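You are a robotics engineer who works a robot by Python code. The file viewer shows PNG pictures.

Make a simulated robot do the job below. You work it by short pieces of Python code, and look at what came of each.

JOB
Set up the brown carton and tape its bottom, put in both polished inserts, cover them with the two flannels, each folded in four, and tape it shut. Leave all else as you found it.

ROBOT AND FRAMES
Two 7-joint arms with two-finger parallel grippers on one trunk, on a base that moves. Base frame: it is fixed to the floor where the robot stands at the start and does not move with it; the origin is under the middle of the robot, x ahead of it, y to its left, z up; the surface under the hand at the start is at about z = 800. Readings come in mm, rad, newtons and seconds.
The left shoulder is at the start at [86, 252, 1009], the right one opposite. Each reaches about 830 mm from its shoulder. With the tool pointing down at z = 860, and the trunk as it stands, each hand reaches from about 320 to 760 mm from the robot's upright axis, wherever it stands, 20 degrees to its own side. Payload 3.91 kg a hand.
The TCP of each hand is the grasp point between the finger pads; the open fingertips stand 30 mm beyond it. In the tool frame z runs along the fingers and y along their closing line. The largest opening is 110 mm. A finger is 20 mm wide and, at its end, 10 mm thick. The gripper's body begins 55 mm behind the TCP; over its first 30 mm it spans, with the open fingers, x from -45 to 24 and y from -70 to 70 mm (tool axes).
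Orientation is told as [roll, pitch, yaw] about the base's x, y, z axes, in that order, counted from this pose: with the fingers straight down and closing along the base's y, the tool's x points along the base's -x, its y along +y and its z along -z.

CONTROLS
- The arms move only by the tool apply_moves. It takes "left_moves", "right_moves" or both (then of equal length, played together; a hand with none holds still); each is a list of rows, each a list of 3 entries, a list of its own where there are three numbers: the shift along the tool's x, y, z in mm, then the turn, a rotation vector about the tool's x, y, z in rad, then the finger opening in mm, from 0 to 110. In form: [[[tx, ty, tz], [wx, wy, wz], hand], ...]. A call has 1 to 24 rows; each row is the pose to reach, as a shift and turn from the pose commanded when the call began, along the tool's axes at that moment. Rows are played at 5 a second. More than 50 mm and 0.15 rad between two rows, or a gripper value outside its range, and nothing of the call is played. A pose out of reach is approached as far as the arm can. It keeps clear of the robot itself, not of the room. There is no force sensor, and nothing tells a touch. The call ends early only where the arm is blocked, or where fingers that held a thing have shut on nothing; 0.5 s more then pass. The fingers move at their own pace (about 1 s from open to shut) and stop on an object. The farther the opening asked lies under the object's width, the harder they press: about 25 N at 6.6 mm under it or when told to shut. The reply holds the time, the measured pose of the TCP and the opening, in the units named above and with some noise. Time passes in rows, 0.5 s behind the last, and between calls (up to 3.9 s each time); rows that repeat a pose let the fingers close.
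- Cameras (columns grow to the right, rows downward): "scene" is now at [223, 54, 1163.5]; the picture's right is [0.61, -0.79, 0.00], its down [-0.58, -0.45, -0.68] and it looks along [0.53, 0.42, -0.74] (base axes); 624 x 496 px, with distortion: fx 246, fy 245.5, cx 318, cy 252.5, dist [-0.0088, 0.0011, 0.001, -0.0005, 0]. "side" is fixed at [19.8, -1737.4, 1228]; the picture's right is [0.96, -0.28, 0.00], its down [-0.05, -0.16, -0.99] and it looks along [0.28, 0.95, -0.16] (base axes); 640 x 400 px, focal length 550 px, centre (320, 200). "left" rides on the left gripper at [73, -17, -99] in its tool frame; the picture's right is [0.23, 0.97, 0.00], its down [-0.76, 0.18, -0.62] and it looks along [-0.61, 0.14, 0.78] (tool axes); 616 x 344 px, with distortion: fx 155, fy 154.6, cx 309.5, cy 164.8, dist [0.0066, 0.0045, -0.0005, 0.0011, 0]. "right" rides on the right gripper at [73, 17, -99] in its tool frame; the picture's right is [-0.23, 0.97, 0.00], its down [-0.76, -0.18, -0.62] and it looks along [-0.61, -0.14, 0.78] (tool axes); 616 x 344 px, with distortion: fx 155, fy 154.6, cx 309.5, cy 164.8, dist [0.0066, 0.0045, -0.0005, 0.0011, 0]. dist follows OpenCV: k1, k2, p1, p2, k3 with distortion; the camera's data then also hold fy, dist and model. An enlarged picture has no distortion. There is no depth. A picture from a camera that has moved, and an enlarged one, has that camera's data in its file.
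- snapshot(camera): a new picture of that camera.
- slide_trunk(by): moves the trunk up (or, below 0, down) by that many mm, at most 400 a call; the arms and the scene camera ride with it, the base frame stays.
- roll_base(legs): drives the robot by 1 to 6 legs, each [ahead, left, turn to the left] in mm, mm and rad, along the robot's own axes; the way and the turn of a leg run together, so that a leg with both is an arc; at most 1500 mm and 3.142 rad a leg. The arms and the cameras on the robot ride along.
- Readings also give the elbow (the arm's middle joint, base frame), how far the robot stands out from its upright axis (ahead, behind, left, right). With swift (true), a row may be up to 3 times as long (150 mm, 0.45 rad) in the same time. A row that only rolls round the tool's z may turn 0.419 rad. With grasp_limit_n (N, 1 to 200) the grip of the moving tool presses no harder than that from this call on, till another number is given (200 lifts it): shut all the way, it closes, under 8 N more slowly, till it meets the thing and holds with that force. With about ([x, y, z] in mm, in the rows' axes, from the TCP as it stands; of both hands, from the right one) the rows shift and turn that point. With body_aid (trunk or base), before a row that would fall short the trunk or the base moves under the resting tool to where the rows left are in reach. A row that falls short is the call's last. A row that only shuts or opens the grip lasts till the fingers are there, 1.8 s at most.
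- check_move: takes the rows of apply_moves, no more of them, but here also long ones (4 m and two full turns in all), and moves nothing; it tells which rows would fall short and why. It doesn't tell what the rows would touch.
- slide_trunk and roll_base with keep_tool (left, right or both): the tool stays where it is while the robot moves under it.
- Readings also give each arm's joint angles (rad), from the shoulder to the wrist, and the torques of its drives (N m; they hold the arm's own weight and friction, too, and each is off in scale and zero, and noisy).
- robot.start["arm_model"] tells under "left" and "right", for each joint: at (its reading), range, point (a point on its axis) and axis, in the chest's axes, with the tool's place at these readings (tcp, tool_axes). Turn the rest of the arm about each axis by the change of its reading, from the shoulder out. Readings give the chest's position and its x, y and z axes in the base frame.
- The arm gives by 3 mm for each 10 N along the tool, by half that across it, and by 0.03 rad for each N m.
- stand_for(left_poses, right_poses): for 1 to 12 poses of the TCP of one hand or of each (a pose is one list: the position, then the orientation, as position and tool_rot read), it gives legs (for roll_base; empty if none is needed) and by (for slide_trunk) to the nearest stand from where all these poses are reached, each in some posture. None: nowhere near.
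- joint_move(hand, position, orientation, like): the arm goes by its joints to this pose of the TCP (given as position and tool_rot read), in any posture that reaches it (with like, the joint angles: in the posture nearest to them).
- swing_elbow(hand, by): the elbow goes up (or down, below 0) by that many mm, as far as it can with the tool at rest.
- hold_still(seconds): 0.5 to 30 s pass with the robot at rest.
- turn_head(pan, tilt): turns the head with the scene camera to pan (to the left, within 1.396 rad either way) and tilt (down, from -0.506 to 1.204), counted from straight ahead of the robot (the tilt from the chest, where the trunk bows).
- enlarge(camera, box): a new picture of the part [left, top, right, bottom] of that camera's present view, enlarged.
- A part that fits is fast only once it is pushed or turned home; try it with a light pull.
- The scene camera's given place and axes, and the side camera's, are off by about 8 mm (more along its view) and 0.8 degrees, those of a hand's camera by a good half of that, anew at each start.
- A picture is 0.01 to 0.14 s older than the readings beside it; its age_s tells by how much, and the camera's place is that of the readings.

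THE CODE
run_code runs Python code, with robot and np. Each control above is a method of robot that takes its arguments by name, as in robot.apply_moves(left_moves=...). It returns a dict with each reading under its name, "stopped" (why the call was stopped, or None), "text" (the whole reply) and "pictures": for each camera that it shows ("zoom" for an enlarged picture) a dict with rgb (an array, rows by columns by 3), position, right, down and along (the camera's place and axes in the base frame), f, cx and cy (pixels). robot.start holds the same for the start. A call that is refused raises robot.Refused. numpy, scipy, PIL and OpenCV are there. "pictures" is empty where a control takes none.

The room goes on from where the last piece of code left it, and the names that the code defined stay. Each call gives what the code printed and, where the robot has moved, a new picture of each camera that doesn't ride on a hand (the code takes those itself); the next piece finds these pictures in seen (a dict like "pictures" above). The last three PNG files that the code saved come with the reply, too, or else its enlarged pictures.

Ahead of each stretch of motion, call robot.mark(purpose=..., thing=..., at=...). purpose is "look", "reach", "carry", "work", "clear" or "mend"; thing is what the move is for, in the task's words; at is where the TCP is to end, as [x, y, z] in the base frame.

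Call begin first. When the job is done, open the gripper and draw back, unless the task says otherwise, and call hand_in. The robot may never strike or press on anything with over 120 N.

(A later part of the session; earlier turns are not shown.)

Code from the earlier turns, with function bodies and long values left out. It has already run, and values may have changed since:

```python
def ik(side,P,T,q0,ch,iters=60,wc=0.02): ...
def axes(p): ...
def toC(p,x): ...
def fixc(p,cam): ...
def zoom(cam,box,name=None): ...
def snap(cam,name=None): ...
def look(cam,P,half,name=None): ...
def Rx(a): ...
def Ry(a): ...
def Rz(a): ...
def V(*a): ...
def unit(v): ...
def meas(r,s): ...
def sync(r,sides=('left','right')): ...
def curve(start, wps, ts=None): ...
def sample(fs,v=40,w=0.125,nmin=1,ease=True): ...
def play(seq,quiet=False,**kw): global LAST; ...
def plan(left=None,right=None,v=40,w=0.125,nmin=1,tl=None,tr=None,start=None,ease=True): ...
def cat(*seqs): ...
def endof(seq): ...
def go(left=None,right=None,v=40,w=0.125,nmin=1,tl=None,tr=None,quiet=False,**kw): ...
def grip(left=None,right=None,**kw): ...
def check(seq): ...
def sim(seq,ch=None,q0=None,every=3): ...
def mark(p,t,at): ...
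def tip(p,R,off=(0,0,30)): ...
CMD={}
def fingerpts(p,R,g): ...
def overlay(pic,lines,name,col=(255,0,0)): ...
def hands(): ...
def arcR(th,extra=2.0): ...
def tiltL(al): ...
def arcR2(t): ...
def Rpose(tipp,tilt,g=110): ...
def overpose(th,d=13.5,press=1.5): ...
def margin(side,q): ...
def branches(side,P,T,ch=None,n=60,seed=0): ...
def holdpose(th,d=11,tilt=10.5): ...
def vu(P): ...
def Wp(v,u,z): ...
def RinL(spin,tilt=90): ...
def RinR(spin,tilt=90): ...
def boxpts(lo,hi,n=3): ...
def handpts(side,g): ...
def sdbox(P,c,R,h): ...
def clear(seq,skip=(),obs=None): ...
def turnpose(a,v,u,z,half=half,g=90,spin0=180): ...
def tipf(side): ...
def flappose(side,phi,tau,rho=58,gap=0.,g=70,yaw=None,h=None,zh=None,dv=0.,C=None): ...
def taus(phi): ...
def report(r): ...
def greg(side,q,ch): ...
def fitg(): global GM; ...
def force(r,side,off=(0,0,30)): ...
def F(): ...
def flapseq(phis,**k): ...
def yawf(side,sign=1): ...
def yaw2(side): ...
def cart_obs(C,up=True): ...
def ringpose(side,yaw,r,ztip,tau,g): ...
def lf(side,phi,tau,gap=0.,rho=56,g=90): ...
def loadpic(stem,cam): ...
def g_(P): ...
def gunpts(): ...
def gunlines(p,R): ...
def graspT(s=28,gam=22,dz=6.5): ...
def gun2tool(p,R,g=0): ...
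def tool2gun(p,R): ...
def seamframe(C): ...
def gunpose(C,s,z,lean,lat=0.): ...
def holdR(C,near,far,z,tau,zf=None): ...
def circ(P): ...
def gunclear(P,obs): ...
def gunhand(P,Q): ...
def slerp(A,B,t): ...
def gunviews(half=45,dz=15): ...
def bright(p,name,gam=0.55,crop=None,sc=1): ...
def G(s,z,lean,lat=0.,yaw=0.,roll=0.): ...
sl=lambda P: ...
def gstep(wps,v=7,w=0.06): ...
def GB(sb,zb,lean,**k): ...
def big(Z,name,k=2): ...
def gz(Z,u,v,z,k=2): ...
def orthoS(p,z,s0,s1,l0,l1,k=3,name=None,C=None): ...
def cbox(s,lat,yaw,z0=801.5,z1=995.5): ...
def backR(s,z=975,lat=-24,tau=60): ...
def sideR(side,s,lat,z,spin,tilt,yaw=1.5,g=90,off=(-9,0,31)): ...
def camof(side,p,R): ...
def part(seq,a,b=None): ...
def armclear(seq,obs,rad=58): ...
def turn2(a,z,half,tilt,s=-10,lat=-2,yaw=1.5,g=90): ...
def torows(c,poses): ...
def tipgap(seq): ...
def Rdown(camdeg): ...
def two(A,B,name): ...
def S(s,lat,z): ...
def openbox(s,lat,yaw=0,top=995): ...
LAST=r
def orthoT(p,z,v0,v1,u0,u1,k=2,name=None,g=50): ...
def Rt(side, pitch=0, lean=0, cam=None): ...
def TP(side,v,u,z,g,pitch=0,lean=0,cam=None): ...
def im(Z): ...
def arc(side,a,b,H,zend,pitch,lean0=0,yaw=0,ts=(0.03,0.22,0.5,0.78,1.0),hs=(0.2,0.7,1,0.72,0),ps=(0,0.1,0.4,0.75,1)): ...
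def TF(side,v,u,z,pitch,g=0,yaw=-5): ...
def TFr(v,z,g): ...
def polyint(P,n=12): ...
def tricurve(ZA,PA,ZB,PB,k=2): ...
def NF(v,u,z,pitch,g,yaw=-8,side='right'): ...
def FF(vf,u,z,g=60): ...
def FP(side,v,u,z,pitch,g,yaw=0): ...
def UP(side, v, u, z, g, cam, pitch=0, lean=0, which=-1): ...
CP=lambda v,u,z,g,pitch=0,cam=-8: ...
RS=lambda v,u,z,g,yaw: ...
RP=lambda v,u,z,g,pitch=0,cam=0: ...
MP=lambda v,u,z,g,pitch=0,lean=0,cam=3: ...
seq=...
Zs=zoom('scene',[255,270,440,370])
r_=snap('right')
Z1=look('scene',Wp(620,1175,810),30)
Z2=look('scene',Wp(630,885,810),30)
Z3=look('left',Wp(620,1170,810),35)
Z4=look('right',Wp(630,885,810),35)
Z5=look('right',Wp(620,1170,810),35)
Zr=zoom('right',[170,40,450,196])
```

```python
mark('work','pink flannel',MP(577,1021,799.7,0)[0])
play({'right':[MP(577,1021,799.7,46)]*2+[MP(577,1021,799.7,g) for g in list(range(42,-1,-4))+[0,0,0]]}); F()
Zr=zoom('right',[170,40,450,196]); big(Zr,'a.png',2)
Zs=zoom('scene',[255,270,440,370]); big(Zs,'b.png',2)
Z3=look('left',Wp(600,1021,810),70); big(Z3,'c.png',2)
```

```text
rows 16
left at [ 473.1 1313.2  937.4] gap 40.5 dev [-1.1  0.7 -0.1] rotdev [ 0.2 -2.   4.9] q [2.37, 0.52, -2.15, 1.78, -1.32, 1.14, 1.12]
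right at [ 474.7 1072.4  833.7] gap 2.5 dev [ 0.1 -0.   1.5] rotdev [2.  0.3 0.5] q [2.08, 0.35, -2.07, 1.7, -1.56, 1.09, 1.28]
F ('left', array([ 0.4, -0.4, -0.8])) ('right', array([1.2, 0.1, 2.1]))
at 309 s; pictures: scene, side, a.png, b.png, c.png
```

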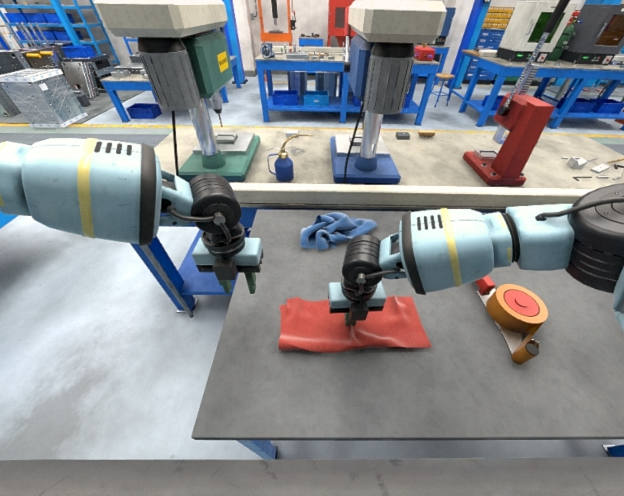

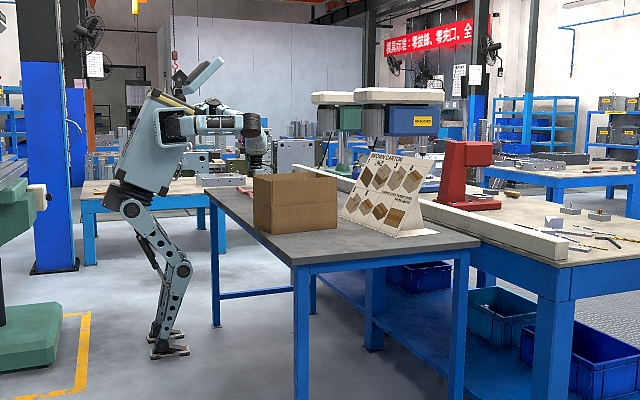

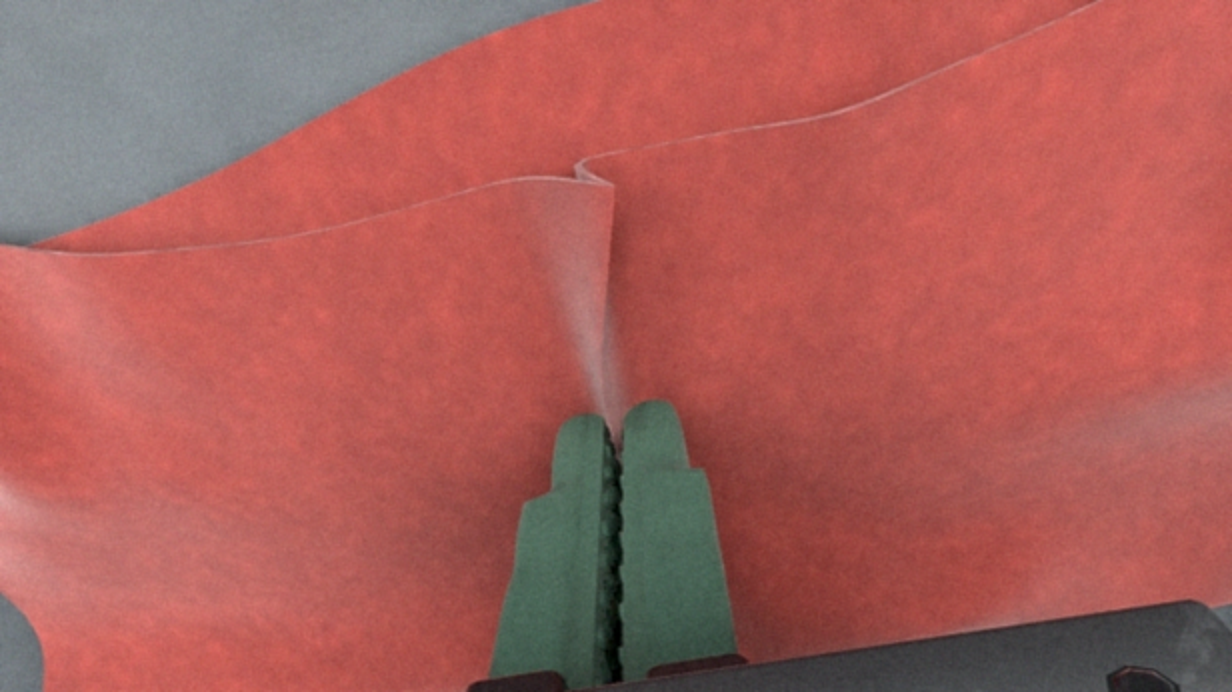

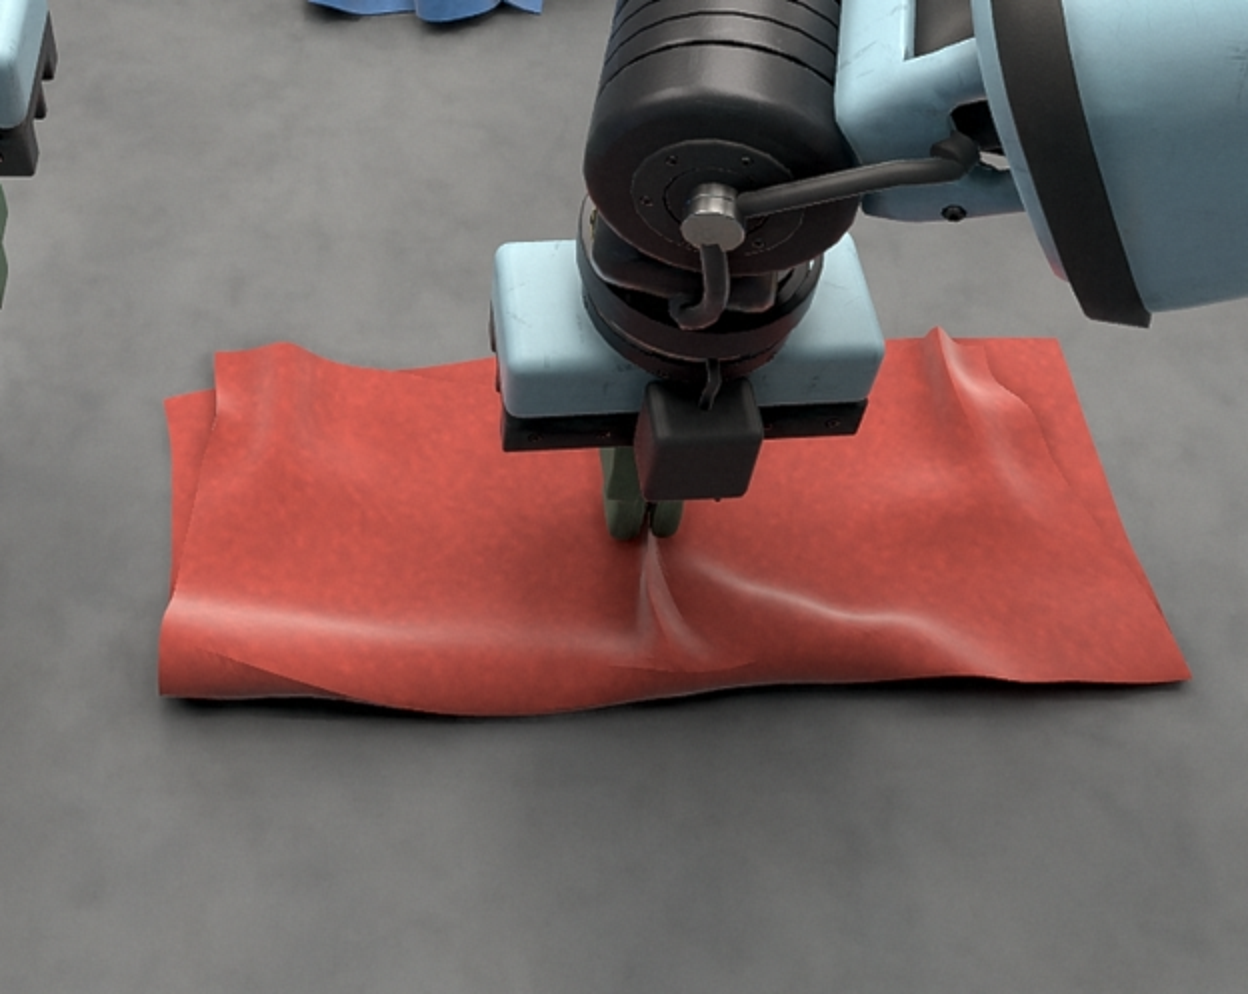

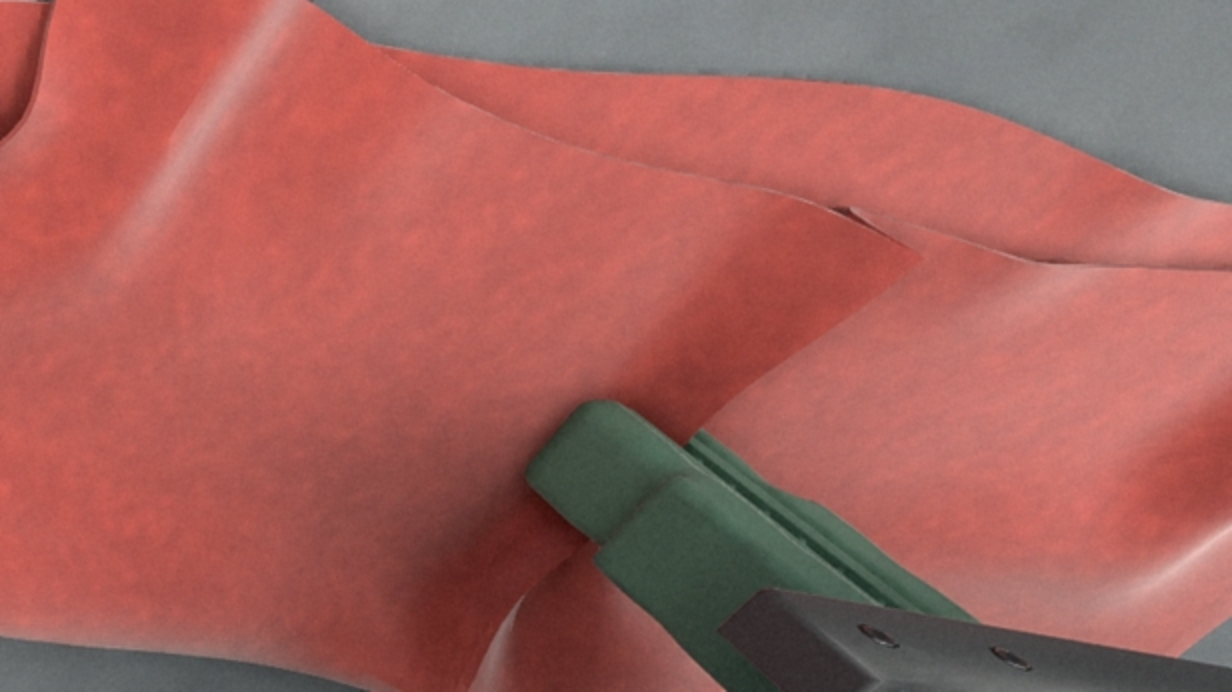

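```python
print('t',LAST.get('time'), vu(CMD['right'][0]), LAST['right_finger_gap'])
mark('work','pink flannel',MP(577,1021,838,0)[0])
go(right=[MP(577,1021,838,0)],v=12); F()
Zr=zoom('right',[140,0,480,190]); big(Zr,'a.png',2)
Zs=zoom('scene',[255,270,440,370]); big(Zs,'b.png',2)
Z3=look('left',Wp(600,1021,820),100); big(Z3,'c.png',2)
```

```text
t None [ 577.  1021.   832.2] 2.5
rows 5
left at [ 473.3 1313.3  937.3] gap 40.5 dev [-0.9  0.8 -0.2] rotdev [0.  0.  4.9] q [2.37, 0.52, -2.15, 1.78, -1.32, 1.14, 1.12]
right at [ 474.1 1072.5  870.2] gap 2.5 dev [-0.5  0.1 -0.3] rotdev [3.  0.4 0.5] q [2.15, 0.37, -2.05, 1.74, -1.5, 1.13, 1.27]
F ('left', array([ 0.9, -0.1, -0.2])) ('right', array([ 1.2,  0.1, -0. ]))
at 310 s; pictures: scene, side, a.png, b.png, c.png
```

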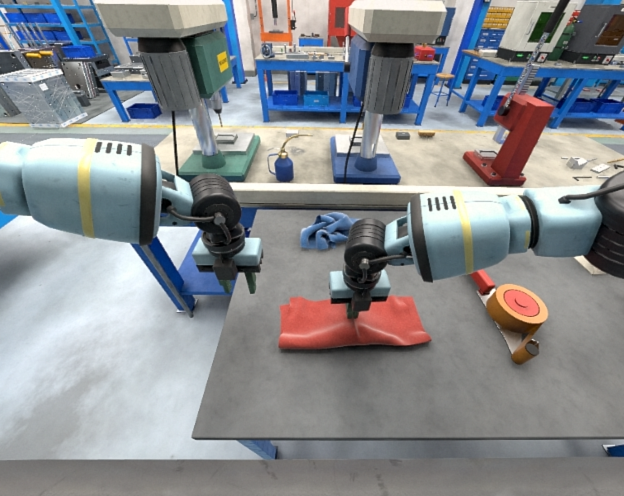

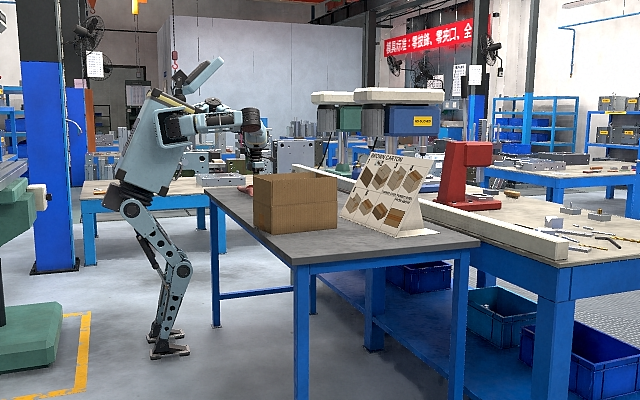

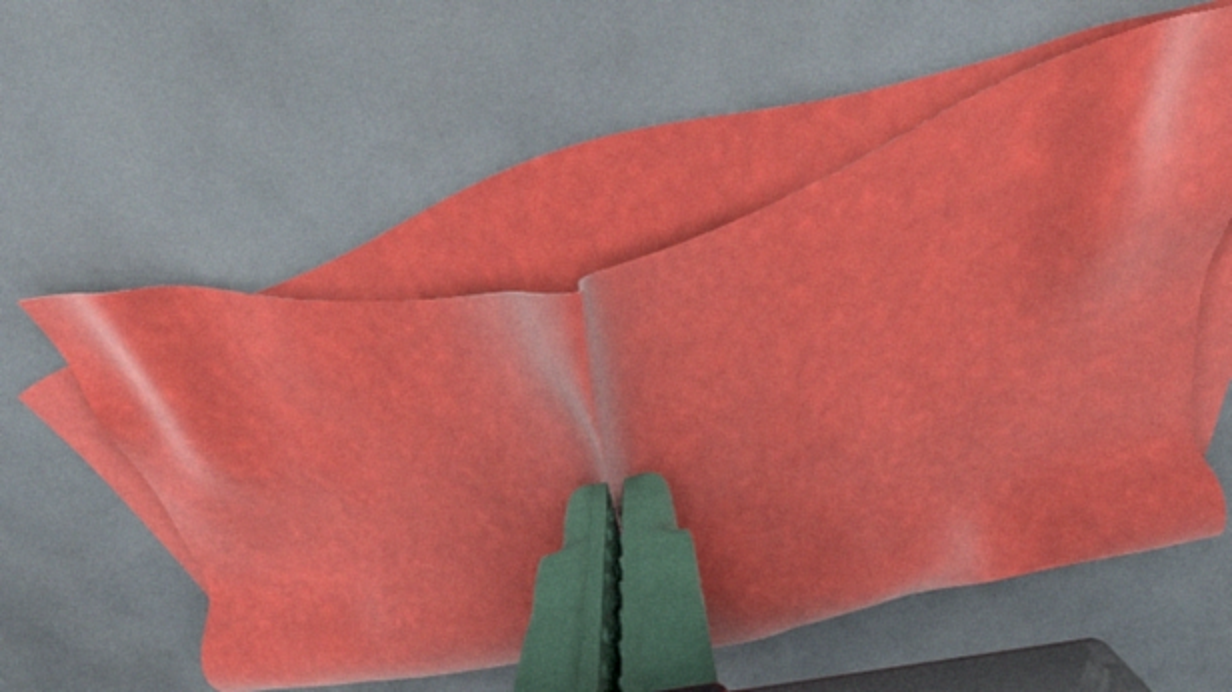

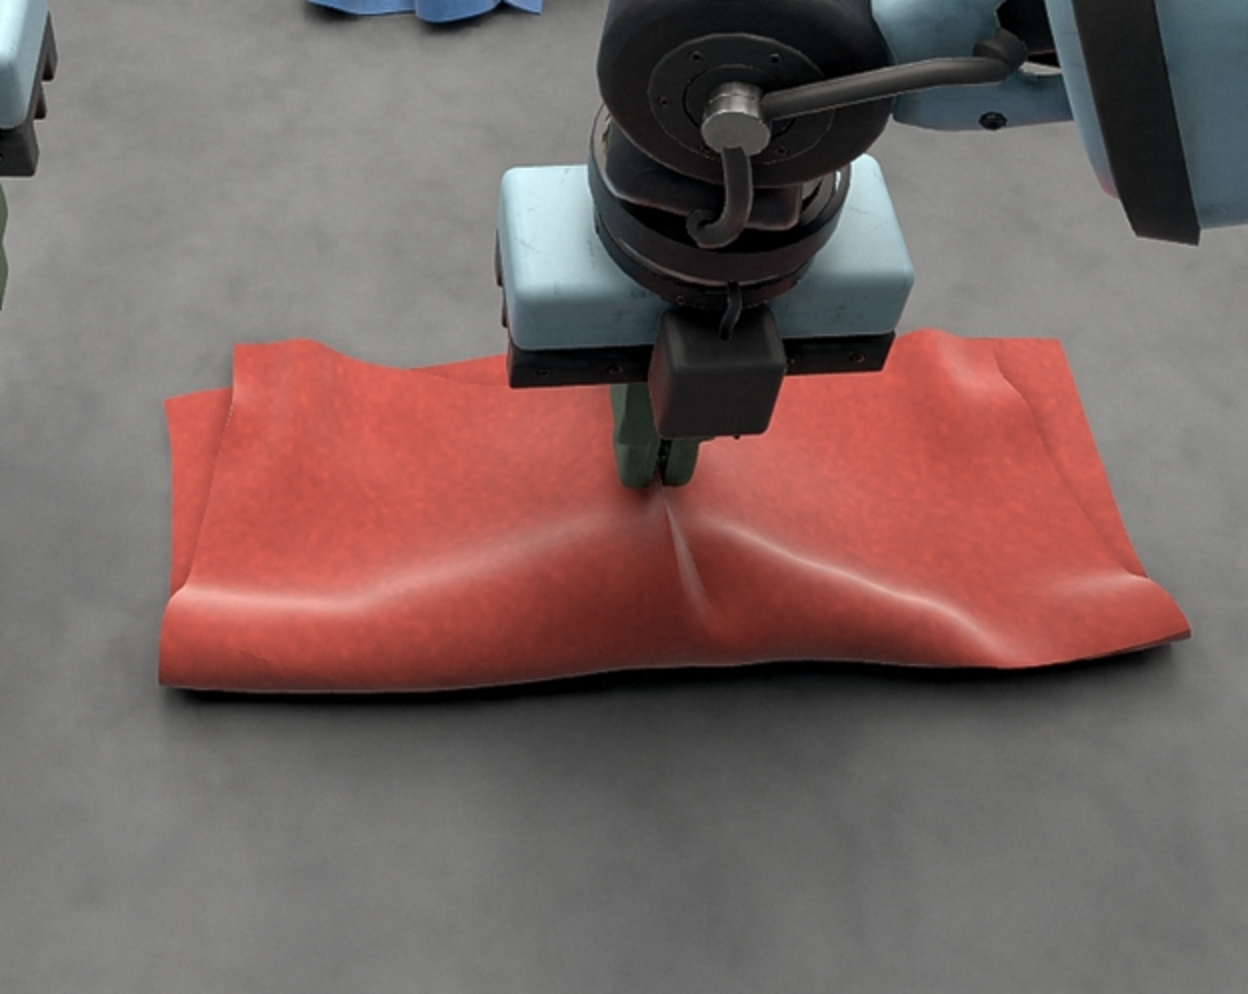

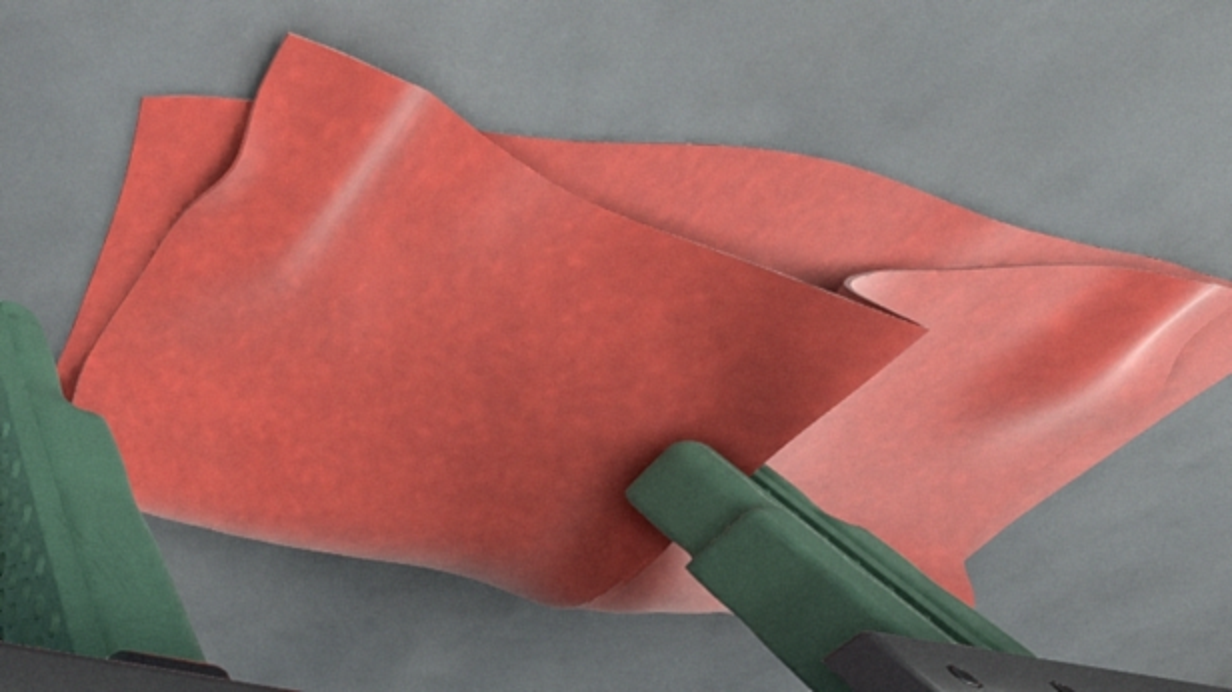

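```python
print(vu(CMD['right'][0]), LAST['right_finger_gap'])
mark('mend','pink flannel',MP(630,1021,815,46)[0])
seq=plan(right=[MP(580,1021,800.2,0)],v=16)
seq=cat(seq,{'right':[MP(580,1021,800.2,g) for g in (8,16,24,32,40,46,46)]})
seq=cat(seq,plan(right=[MP(582,1021,815,46),MP(610,1021,822,46),MP(630,1021,816,46)],v=20,start=endof(seq)))
play(seq); F()
Zr=zoom('right',[140,0,480,190]); big(Zr,'a.png',2)
Zs=zoom('scene',[255,270,440,370]); big(Zs,'b.png',2)
orthoT(Zr,803,560,690,920,1120,k=5,name='c.png',g=10)
```

```text
[ 577.  1021.   870.5] 2.5
rows 16
left at [ 473.3 1313.3  937.3] gap 40.5 dev [-0.9  0.8 -0.2] rotdev [ 0.2 -2.   4.9] q [2.37, 0.52, -2.15, 1.78, -1.32, 1.14, 1.12]
right at [ 526.9 1077.9  848.3] gap 45.5 dev [-0.5  0.3 -0.2] rotdev [-2.  -0.3 -0.5] q [2.07, 0.3, -2.02, 1.49, -1.47, 1.15, 1.09]
F ('left', array([ 0.8,  0. , -0.3])) ('right', array([ 0.7, -0.2,  0.1]))
at 314 s; pictures: scene, side, a.png, b.png, c.png
```

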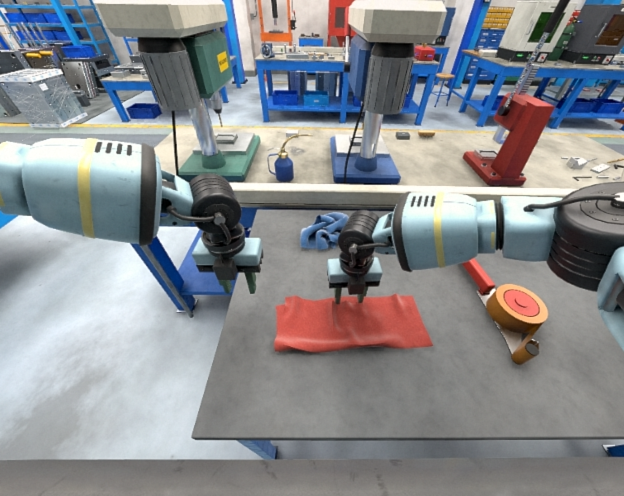

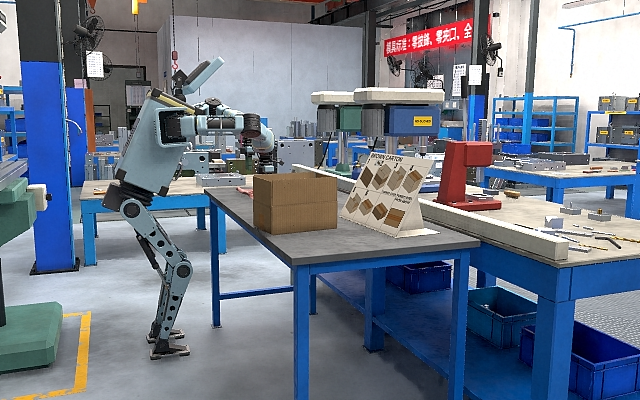

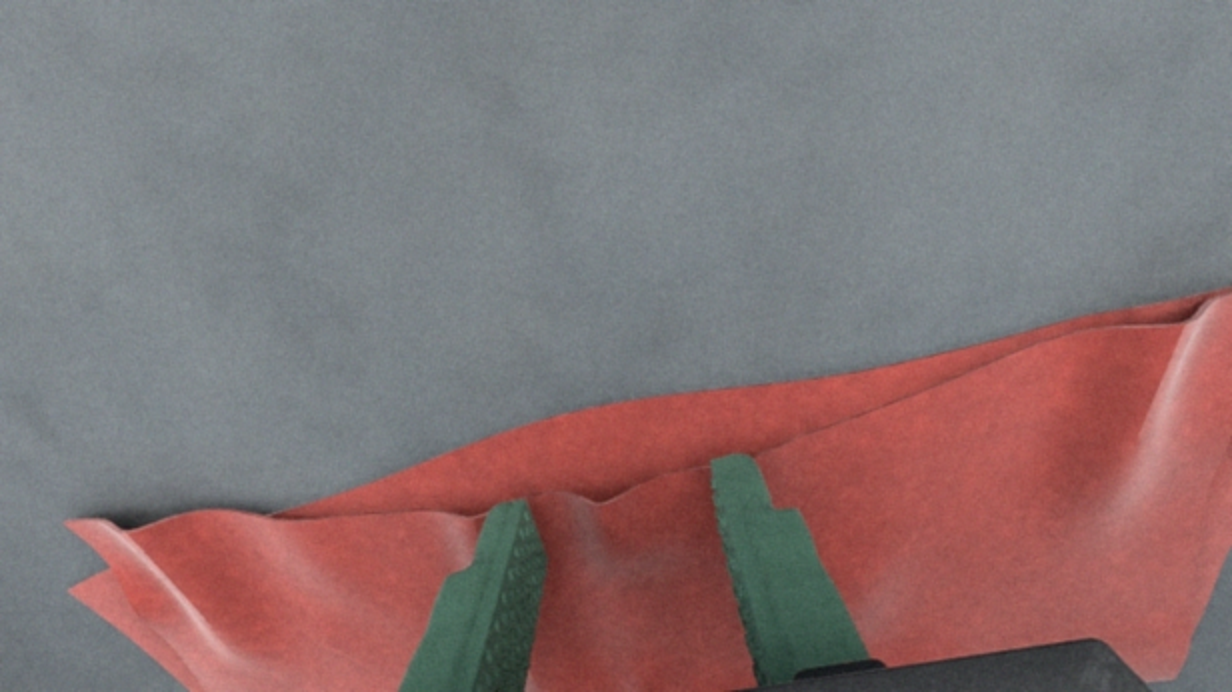

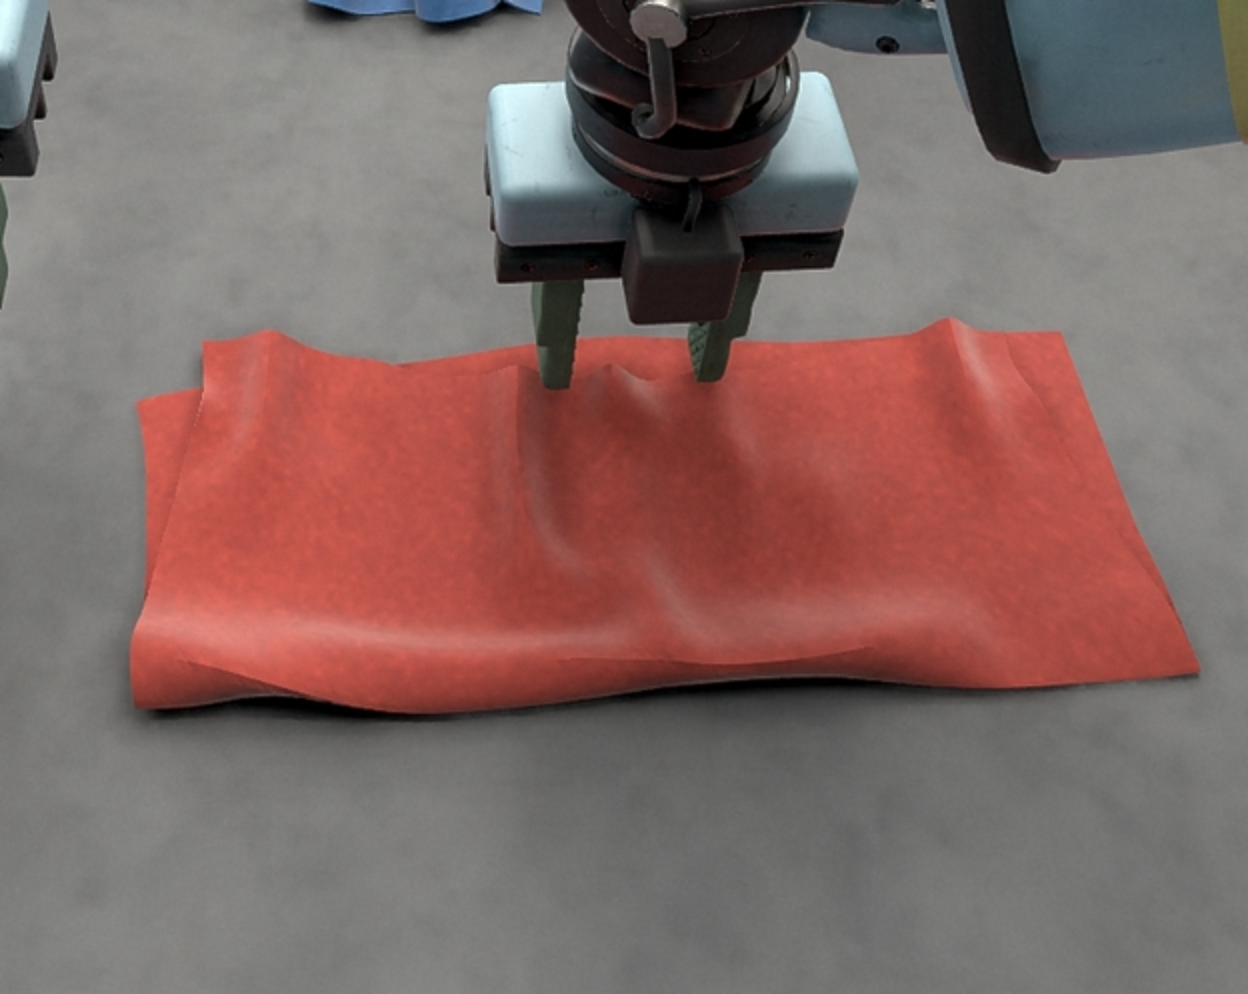

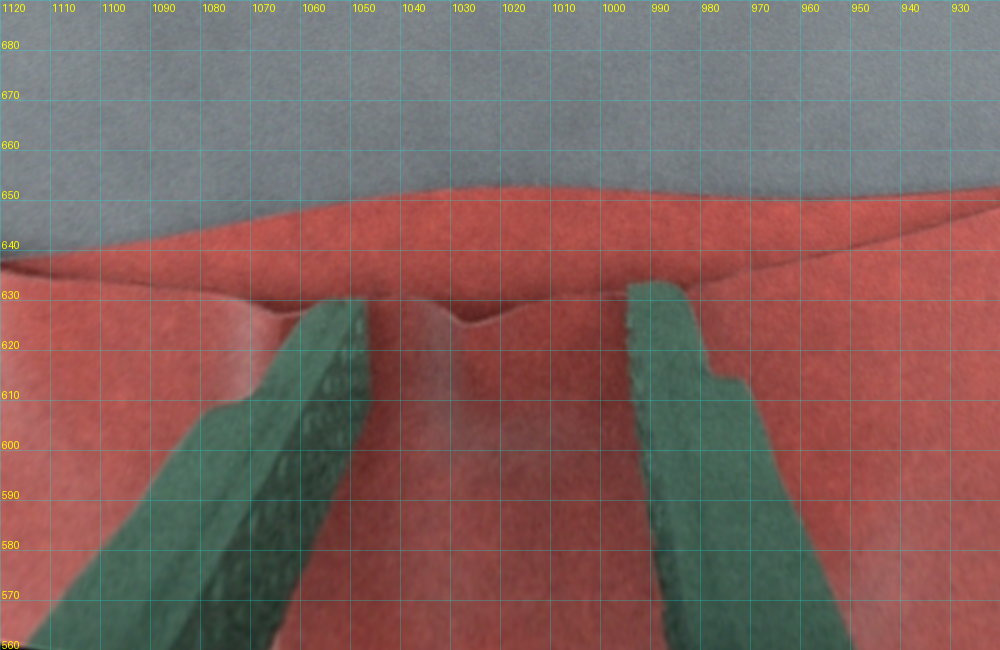

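```python
mark('work','pink flannel',MP(639,1021,799.4,0,-4)[0])
go(right=[MP(638,1021,808,46,-3),MP(639,1021,799.4,46,-4)],v=10); F()
play({'right':[MP(639,1021,799.4,g,-4) for g in list(range(42,-1,-4))+[0,0,0]]}); F()
Zr=zoom('right',[140,0,480,190]); big(Zr,'a.png',2)
Zs=zoom('scene',[255,270,440,370]); big(Zs,'b.png',2)
Z3=look('left',Wp(600,1021,820),100); big(Z3,'c.png',2)
```

```text
rows 4
left at [ 472.8 1313.2  937.7] gap 40.5 dev [-1.4  0.7  0.2] rotdev [ 0.2 -2.   4.9] q [2.37, 0.52, -2.15, 1.78, -1.32, 1.14, 1.12]
right at [ 538.4 1078.7  833.6] gap 45.5 dev [-0.2 -0.   1.8] rotdev [-0.   2.3 -0.7] q [2.01, 0.26, -2.0, 1.34, -1.4, 1.19, 0.97]
F ('left', array([ 0.3, -0.2,  0.6])) ('right', array([ 1.2, -0.6,  2.9]))
rows 14
left at [ 473.  1313.2  937.4] gap 40.5 dev [-1.2  0.7 -0.1] rotdev [ 0.2 -2.   4.9] q [2.37, 0.52, -2.15, 1.78, -1.32, 1.14, 1.12]
right at [ 538.8 1078.9  833.7] gap 2.5 dev [0.2 0.2 1.9] rotdev [ 0.3  0.3 -1.7] q [2.02, 0.26, -2.02, 1.34, -1.38, 1.18, 0.98]
F ('left', array([ 0.7, -0.3, -0.5])) ('right', array([ 0.6, -0.8,  3.6]))
at 325 s; pictures: scene, side, a.png, b.png, c.png
```

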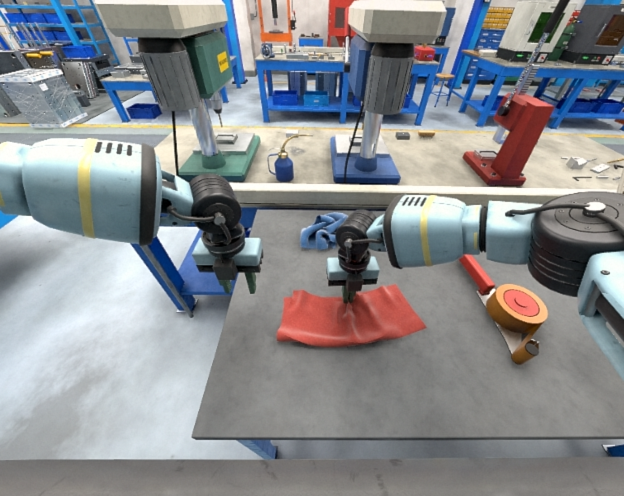

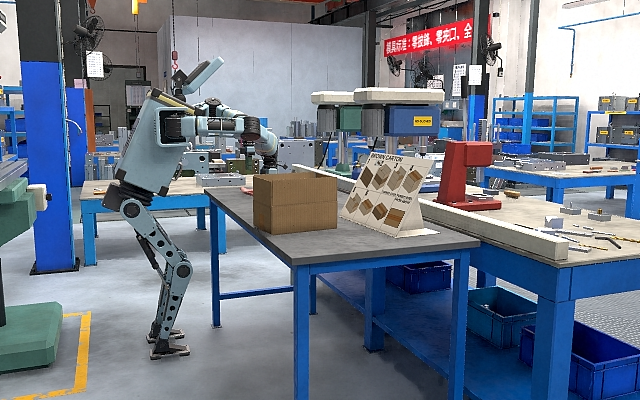

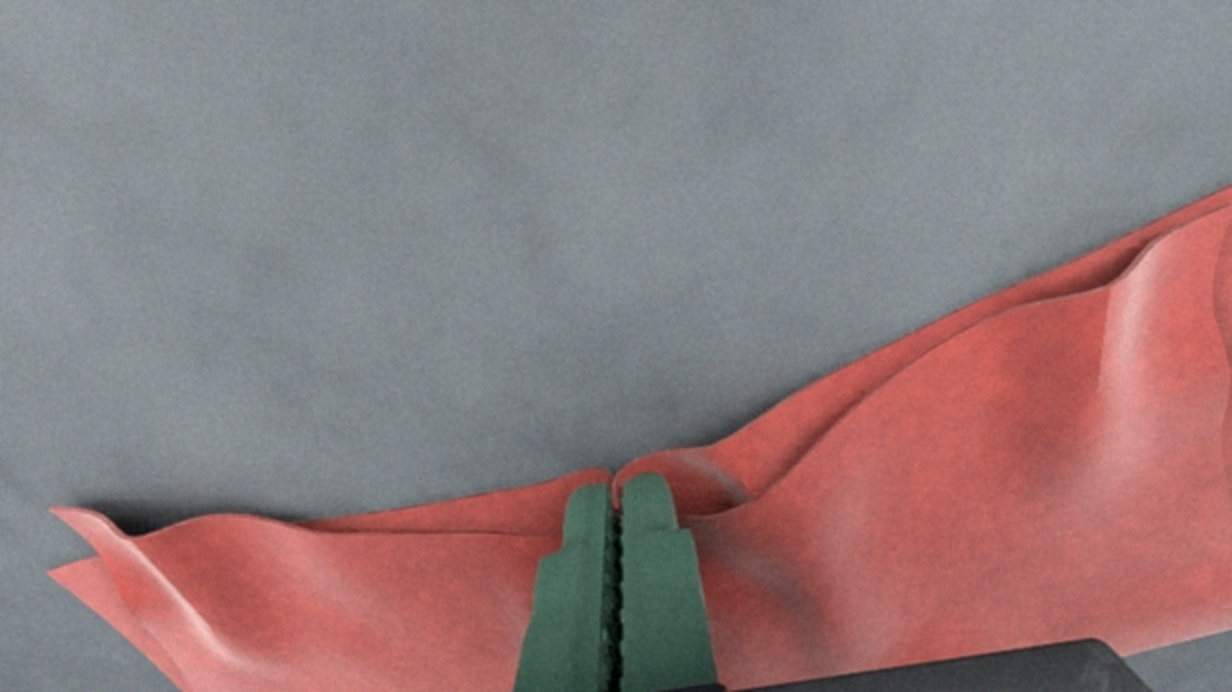

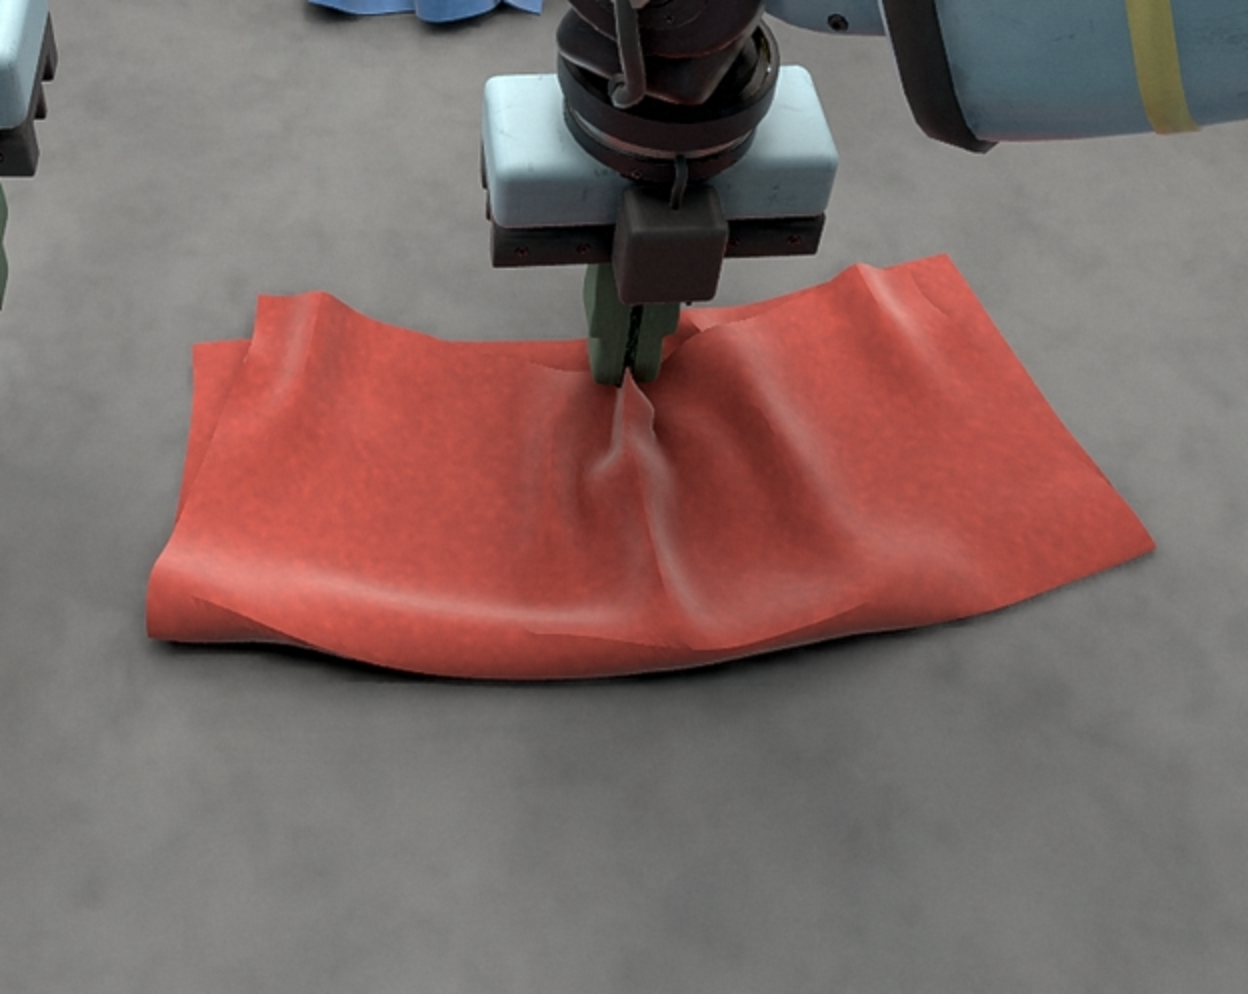

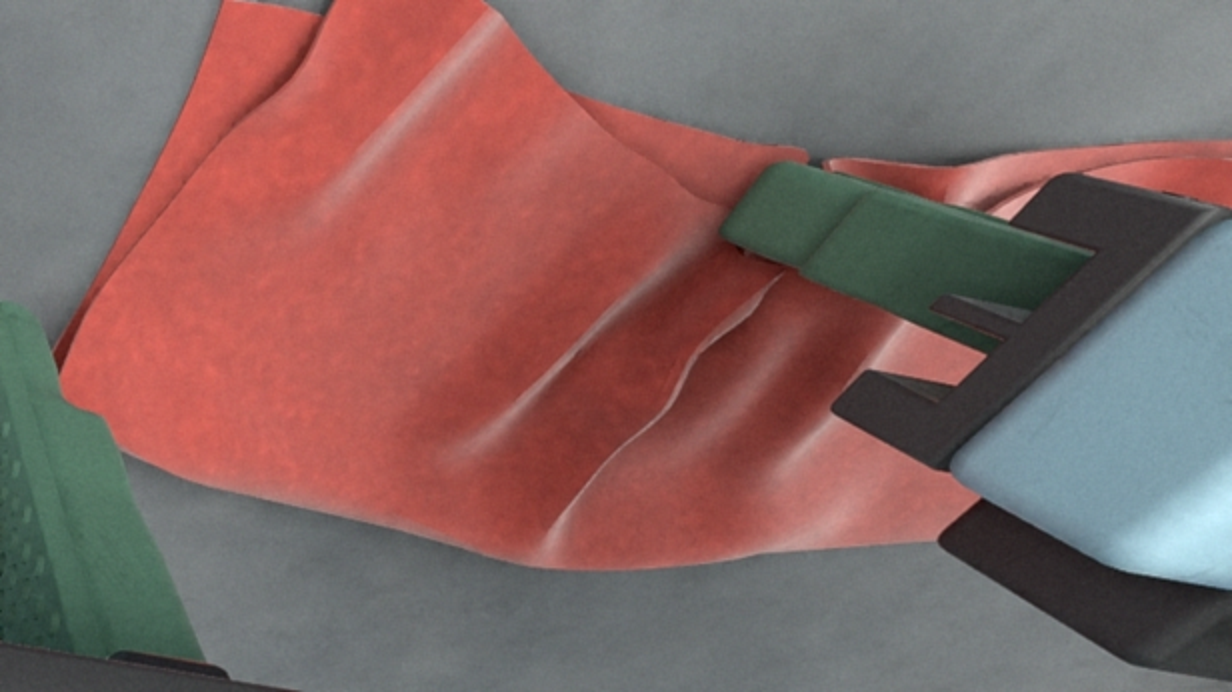

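```python
mark('reach','pink flannel',MP(584,1021,800,50)[0])
seq=plan(right=[MP(639,1021,803,0,-4),MP(638,1021,806,24,-4),MP(632,1021,824,44,-2),MP(600,1021,828,50),MP(585,1021,820,50)],tr=[1,2.5,4,5.5,7],nmin=8)
play(seq); F()
Zr=zoom('right',[140,0,480,190]); big(Zr,'a.png',2)
Zs=zoom('scene',[255,270,440,370]); big(Zs,'b.png',2)
orthoT(Zr,805,500,700,850,1200,k=3.4,name='c.png',g=20)
```

```text
rows 8
left at [ 473.2 1313.3  937.4] gap 40.5 dev [-1.   0.8 -0.1] rotdev [ 0.2 -2.   4.9] q [2.37, 0.52, -2.15, 1.78, -1.32, 1.14, 1.12]
right at [ 481.9 1073.2  852.7] gap 50.2 dev [-0.7 -0.   0.2] rotdev [ 0.   0.  -1.5] q [2.12, 0.35, -2.06, 1.69, -1.52, 1.12, 1.25]
F ('left', array([ 0.7, -0.1,  0. ])) ('right', array([0.6, 0.3, 0.1]))
at 327 s; pictures: scene, side, a.png, b.png, c.png
```

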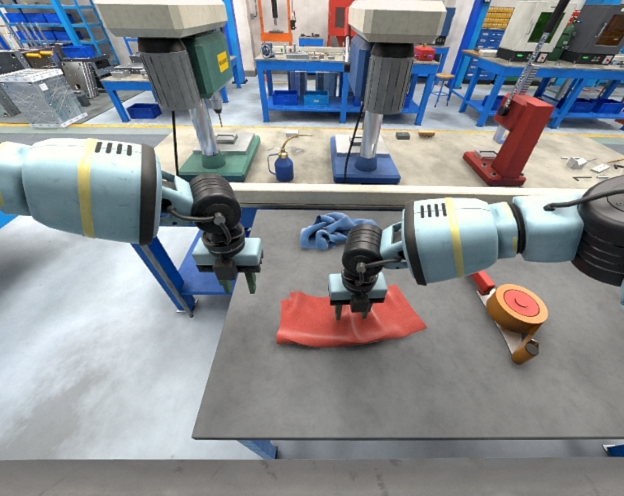

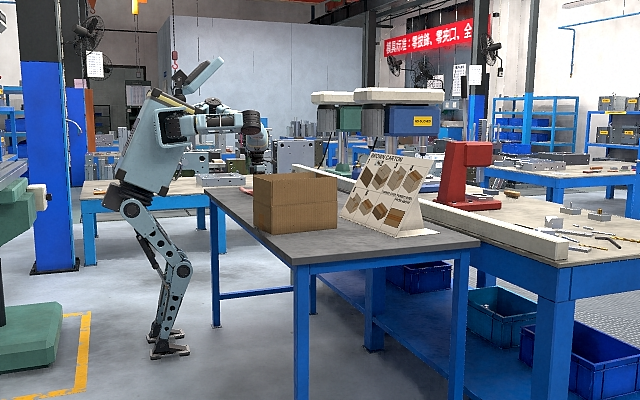

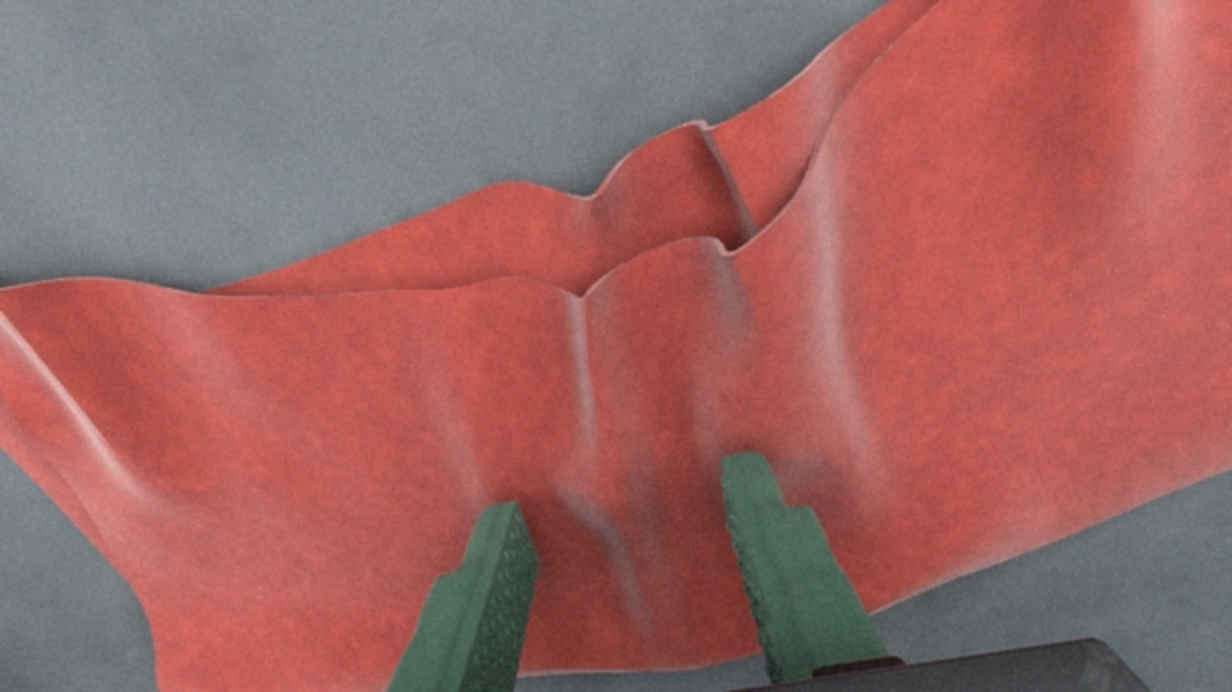

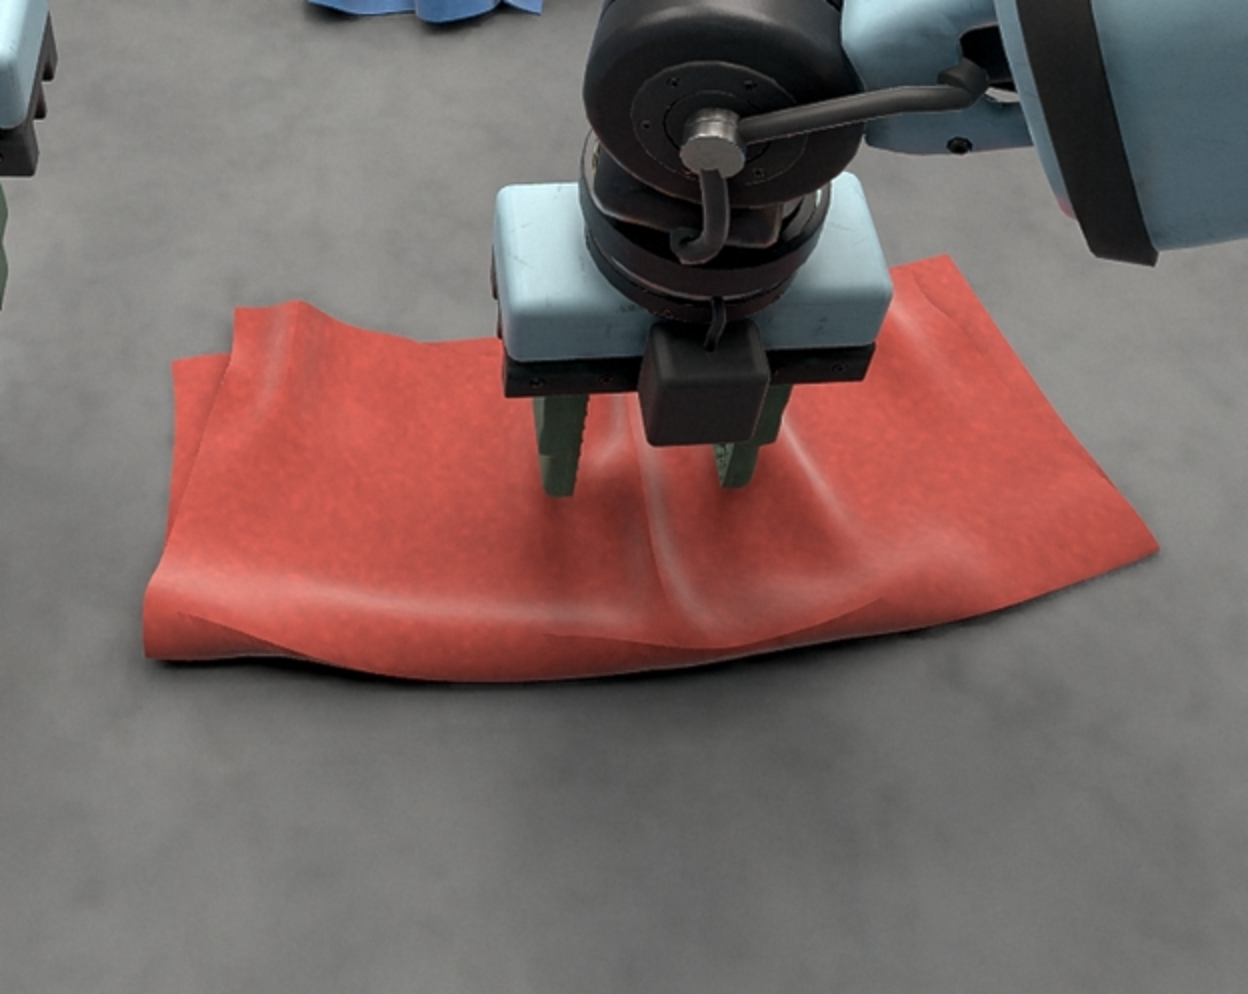

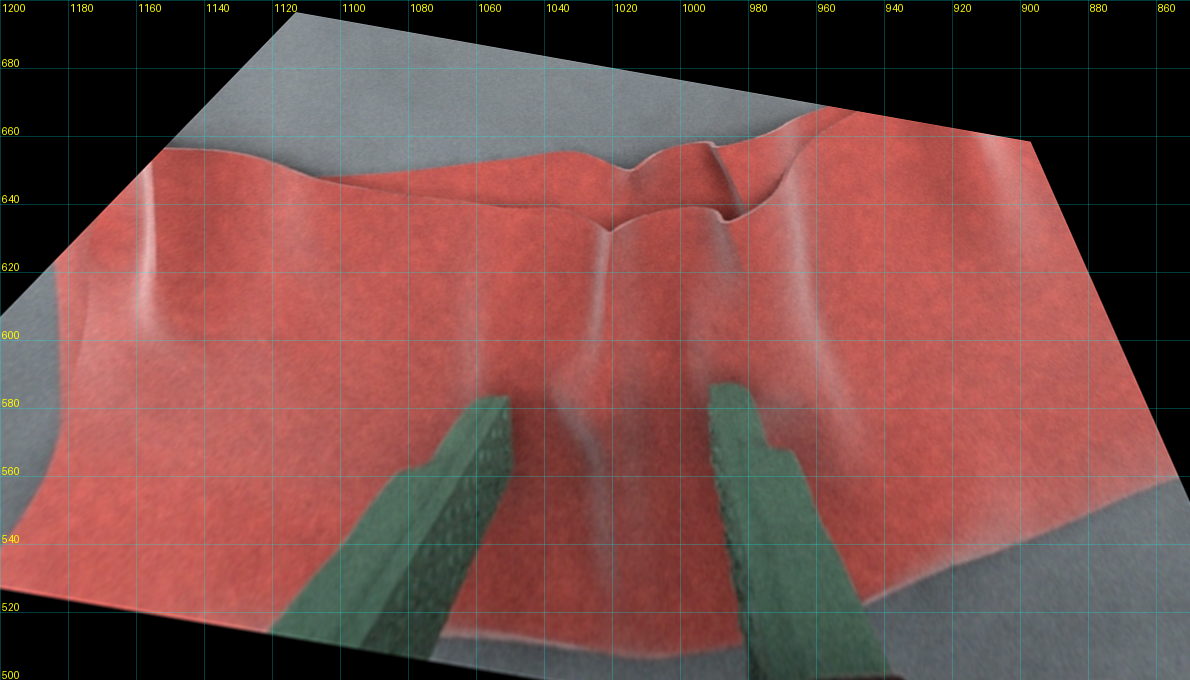

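```python
mark('work','pink flannel',MP(590,1018,799.4,0)[0])
seq=plan(right=[MP(589,1018,808,56),MP(590,1018,799.4,56)],v=10)
seq=cat(seq,{'right':[MP(590,1018,799.4,g) for g in list(range(52,-1,-4))+[0,0,0]]})
play(seq); F()
Zr=zoom('right',[140,0,480,190]); big(Zr,'a.png',2)
Zs=zoom('scene',[255,270,440,370]); big(Zs,'b.png',2)
Z3=look('left',Wp(600,1021,820),100); big(Z3,'c.png',2)
```

```text
rows 21
left at [ 473.  1313.3  937.4] gap 40.5 dev [-1.2  0.8 -0.1] rotdev [ 0.2 -2.   4.9] q [2.37, 0.52, -2.15, 1.78, -1.32, 1.14, 1.12]
right at [ 487.6 1070.8  834. ] gap 6.0 dev [-0.2  0.1  2.1] rotdev [ 2.6 -3.7  1.5] q [2.08, 0.35, -2.07, 1.65, -1.54, 1.09, 1.23]
F ('left', array([ 0.8, -0.1, -0.7])) ('right', array([0.8, 0.4, 4.3]))
at 339 s; pictures: scene, side, a.png, b.png, c.png
```

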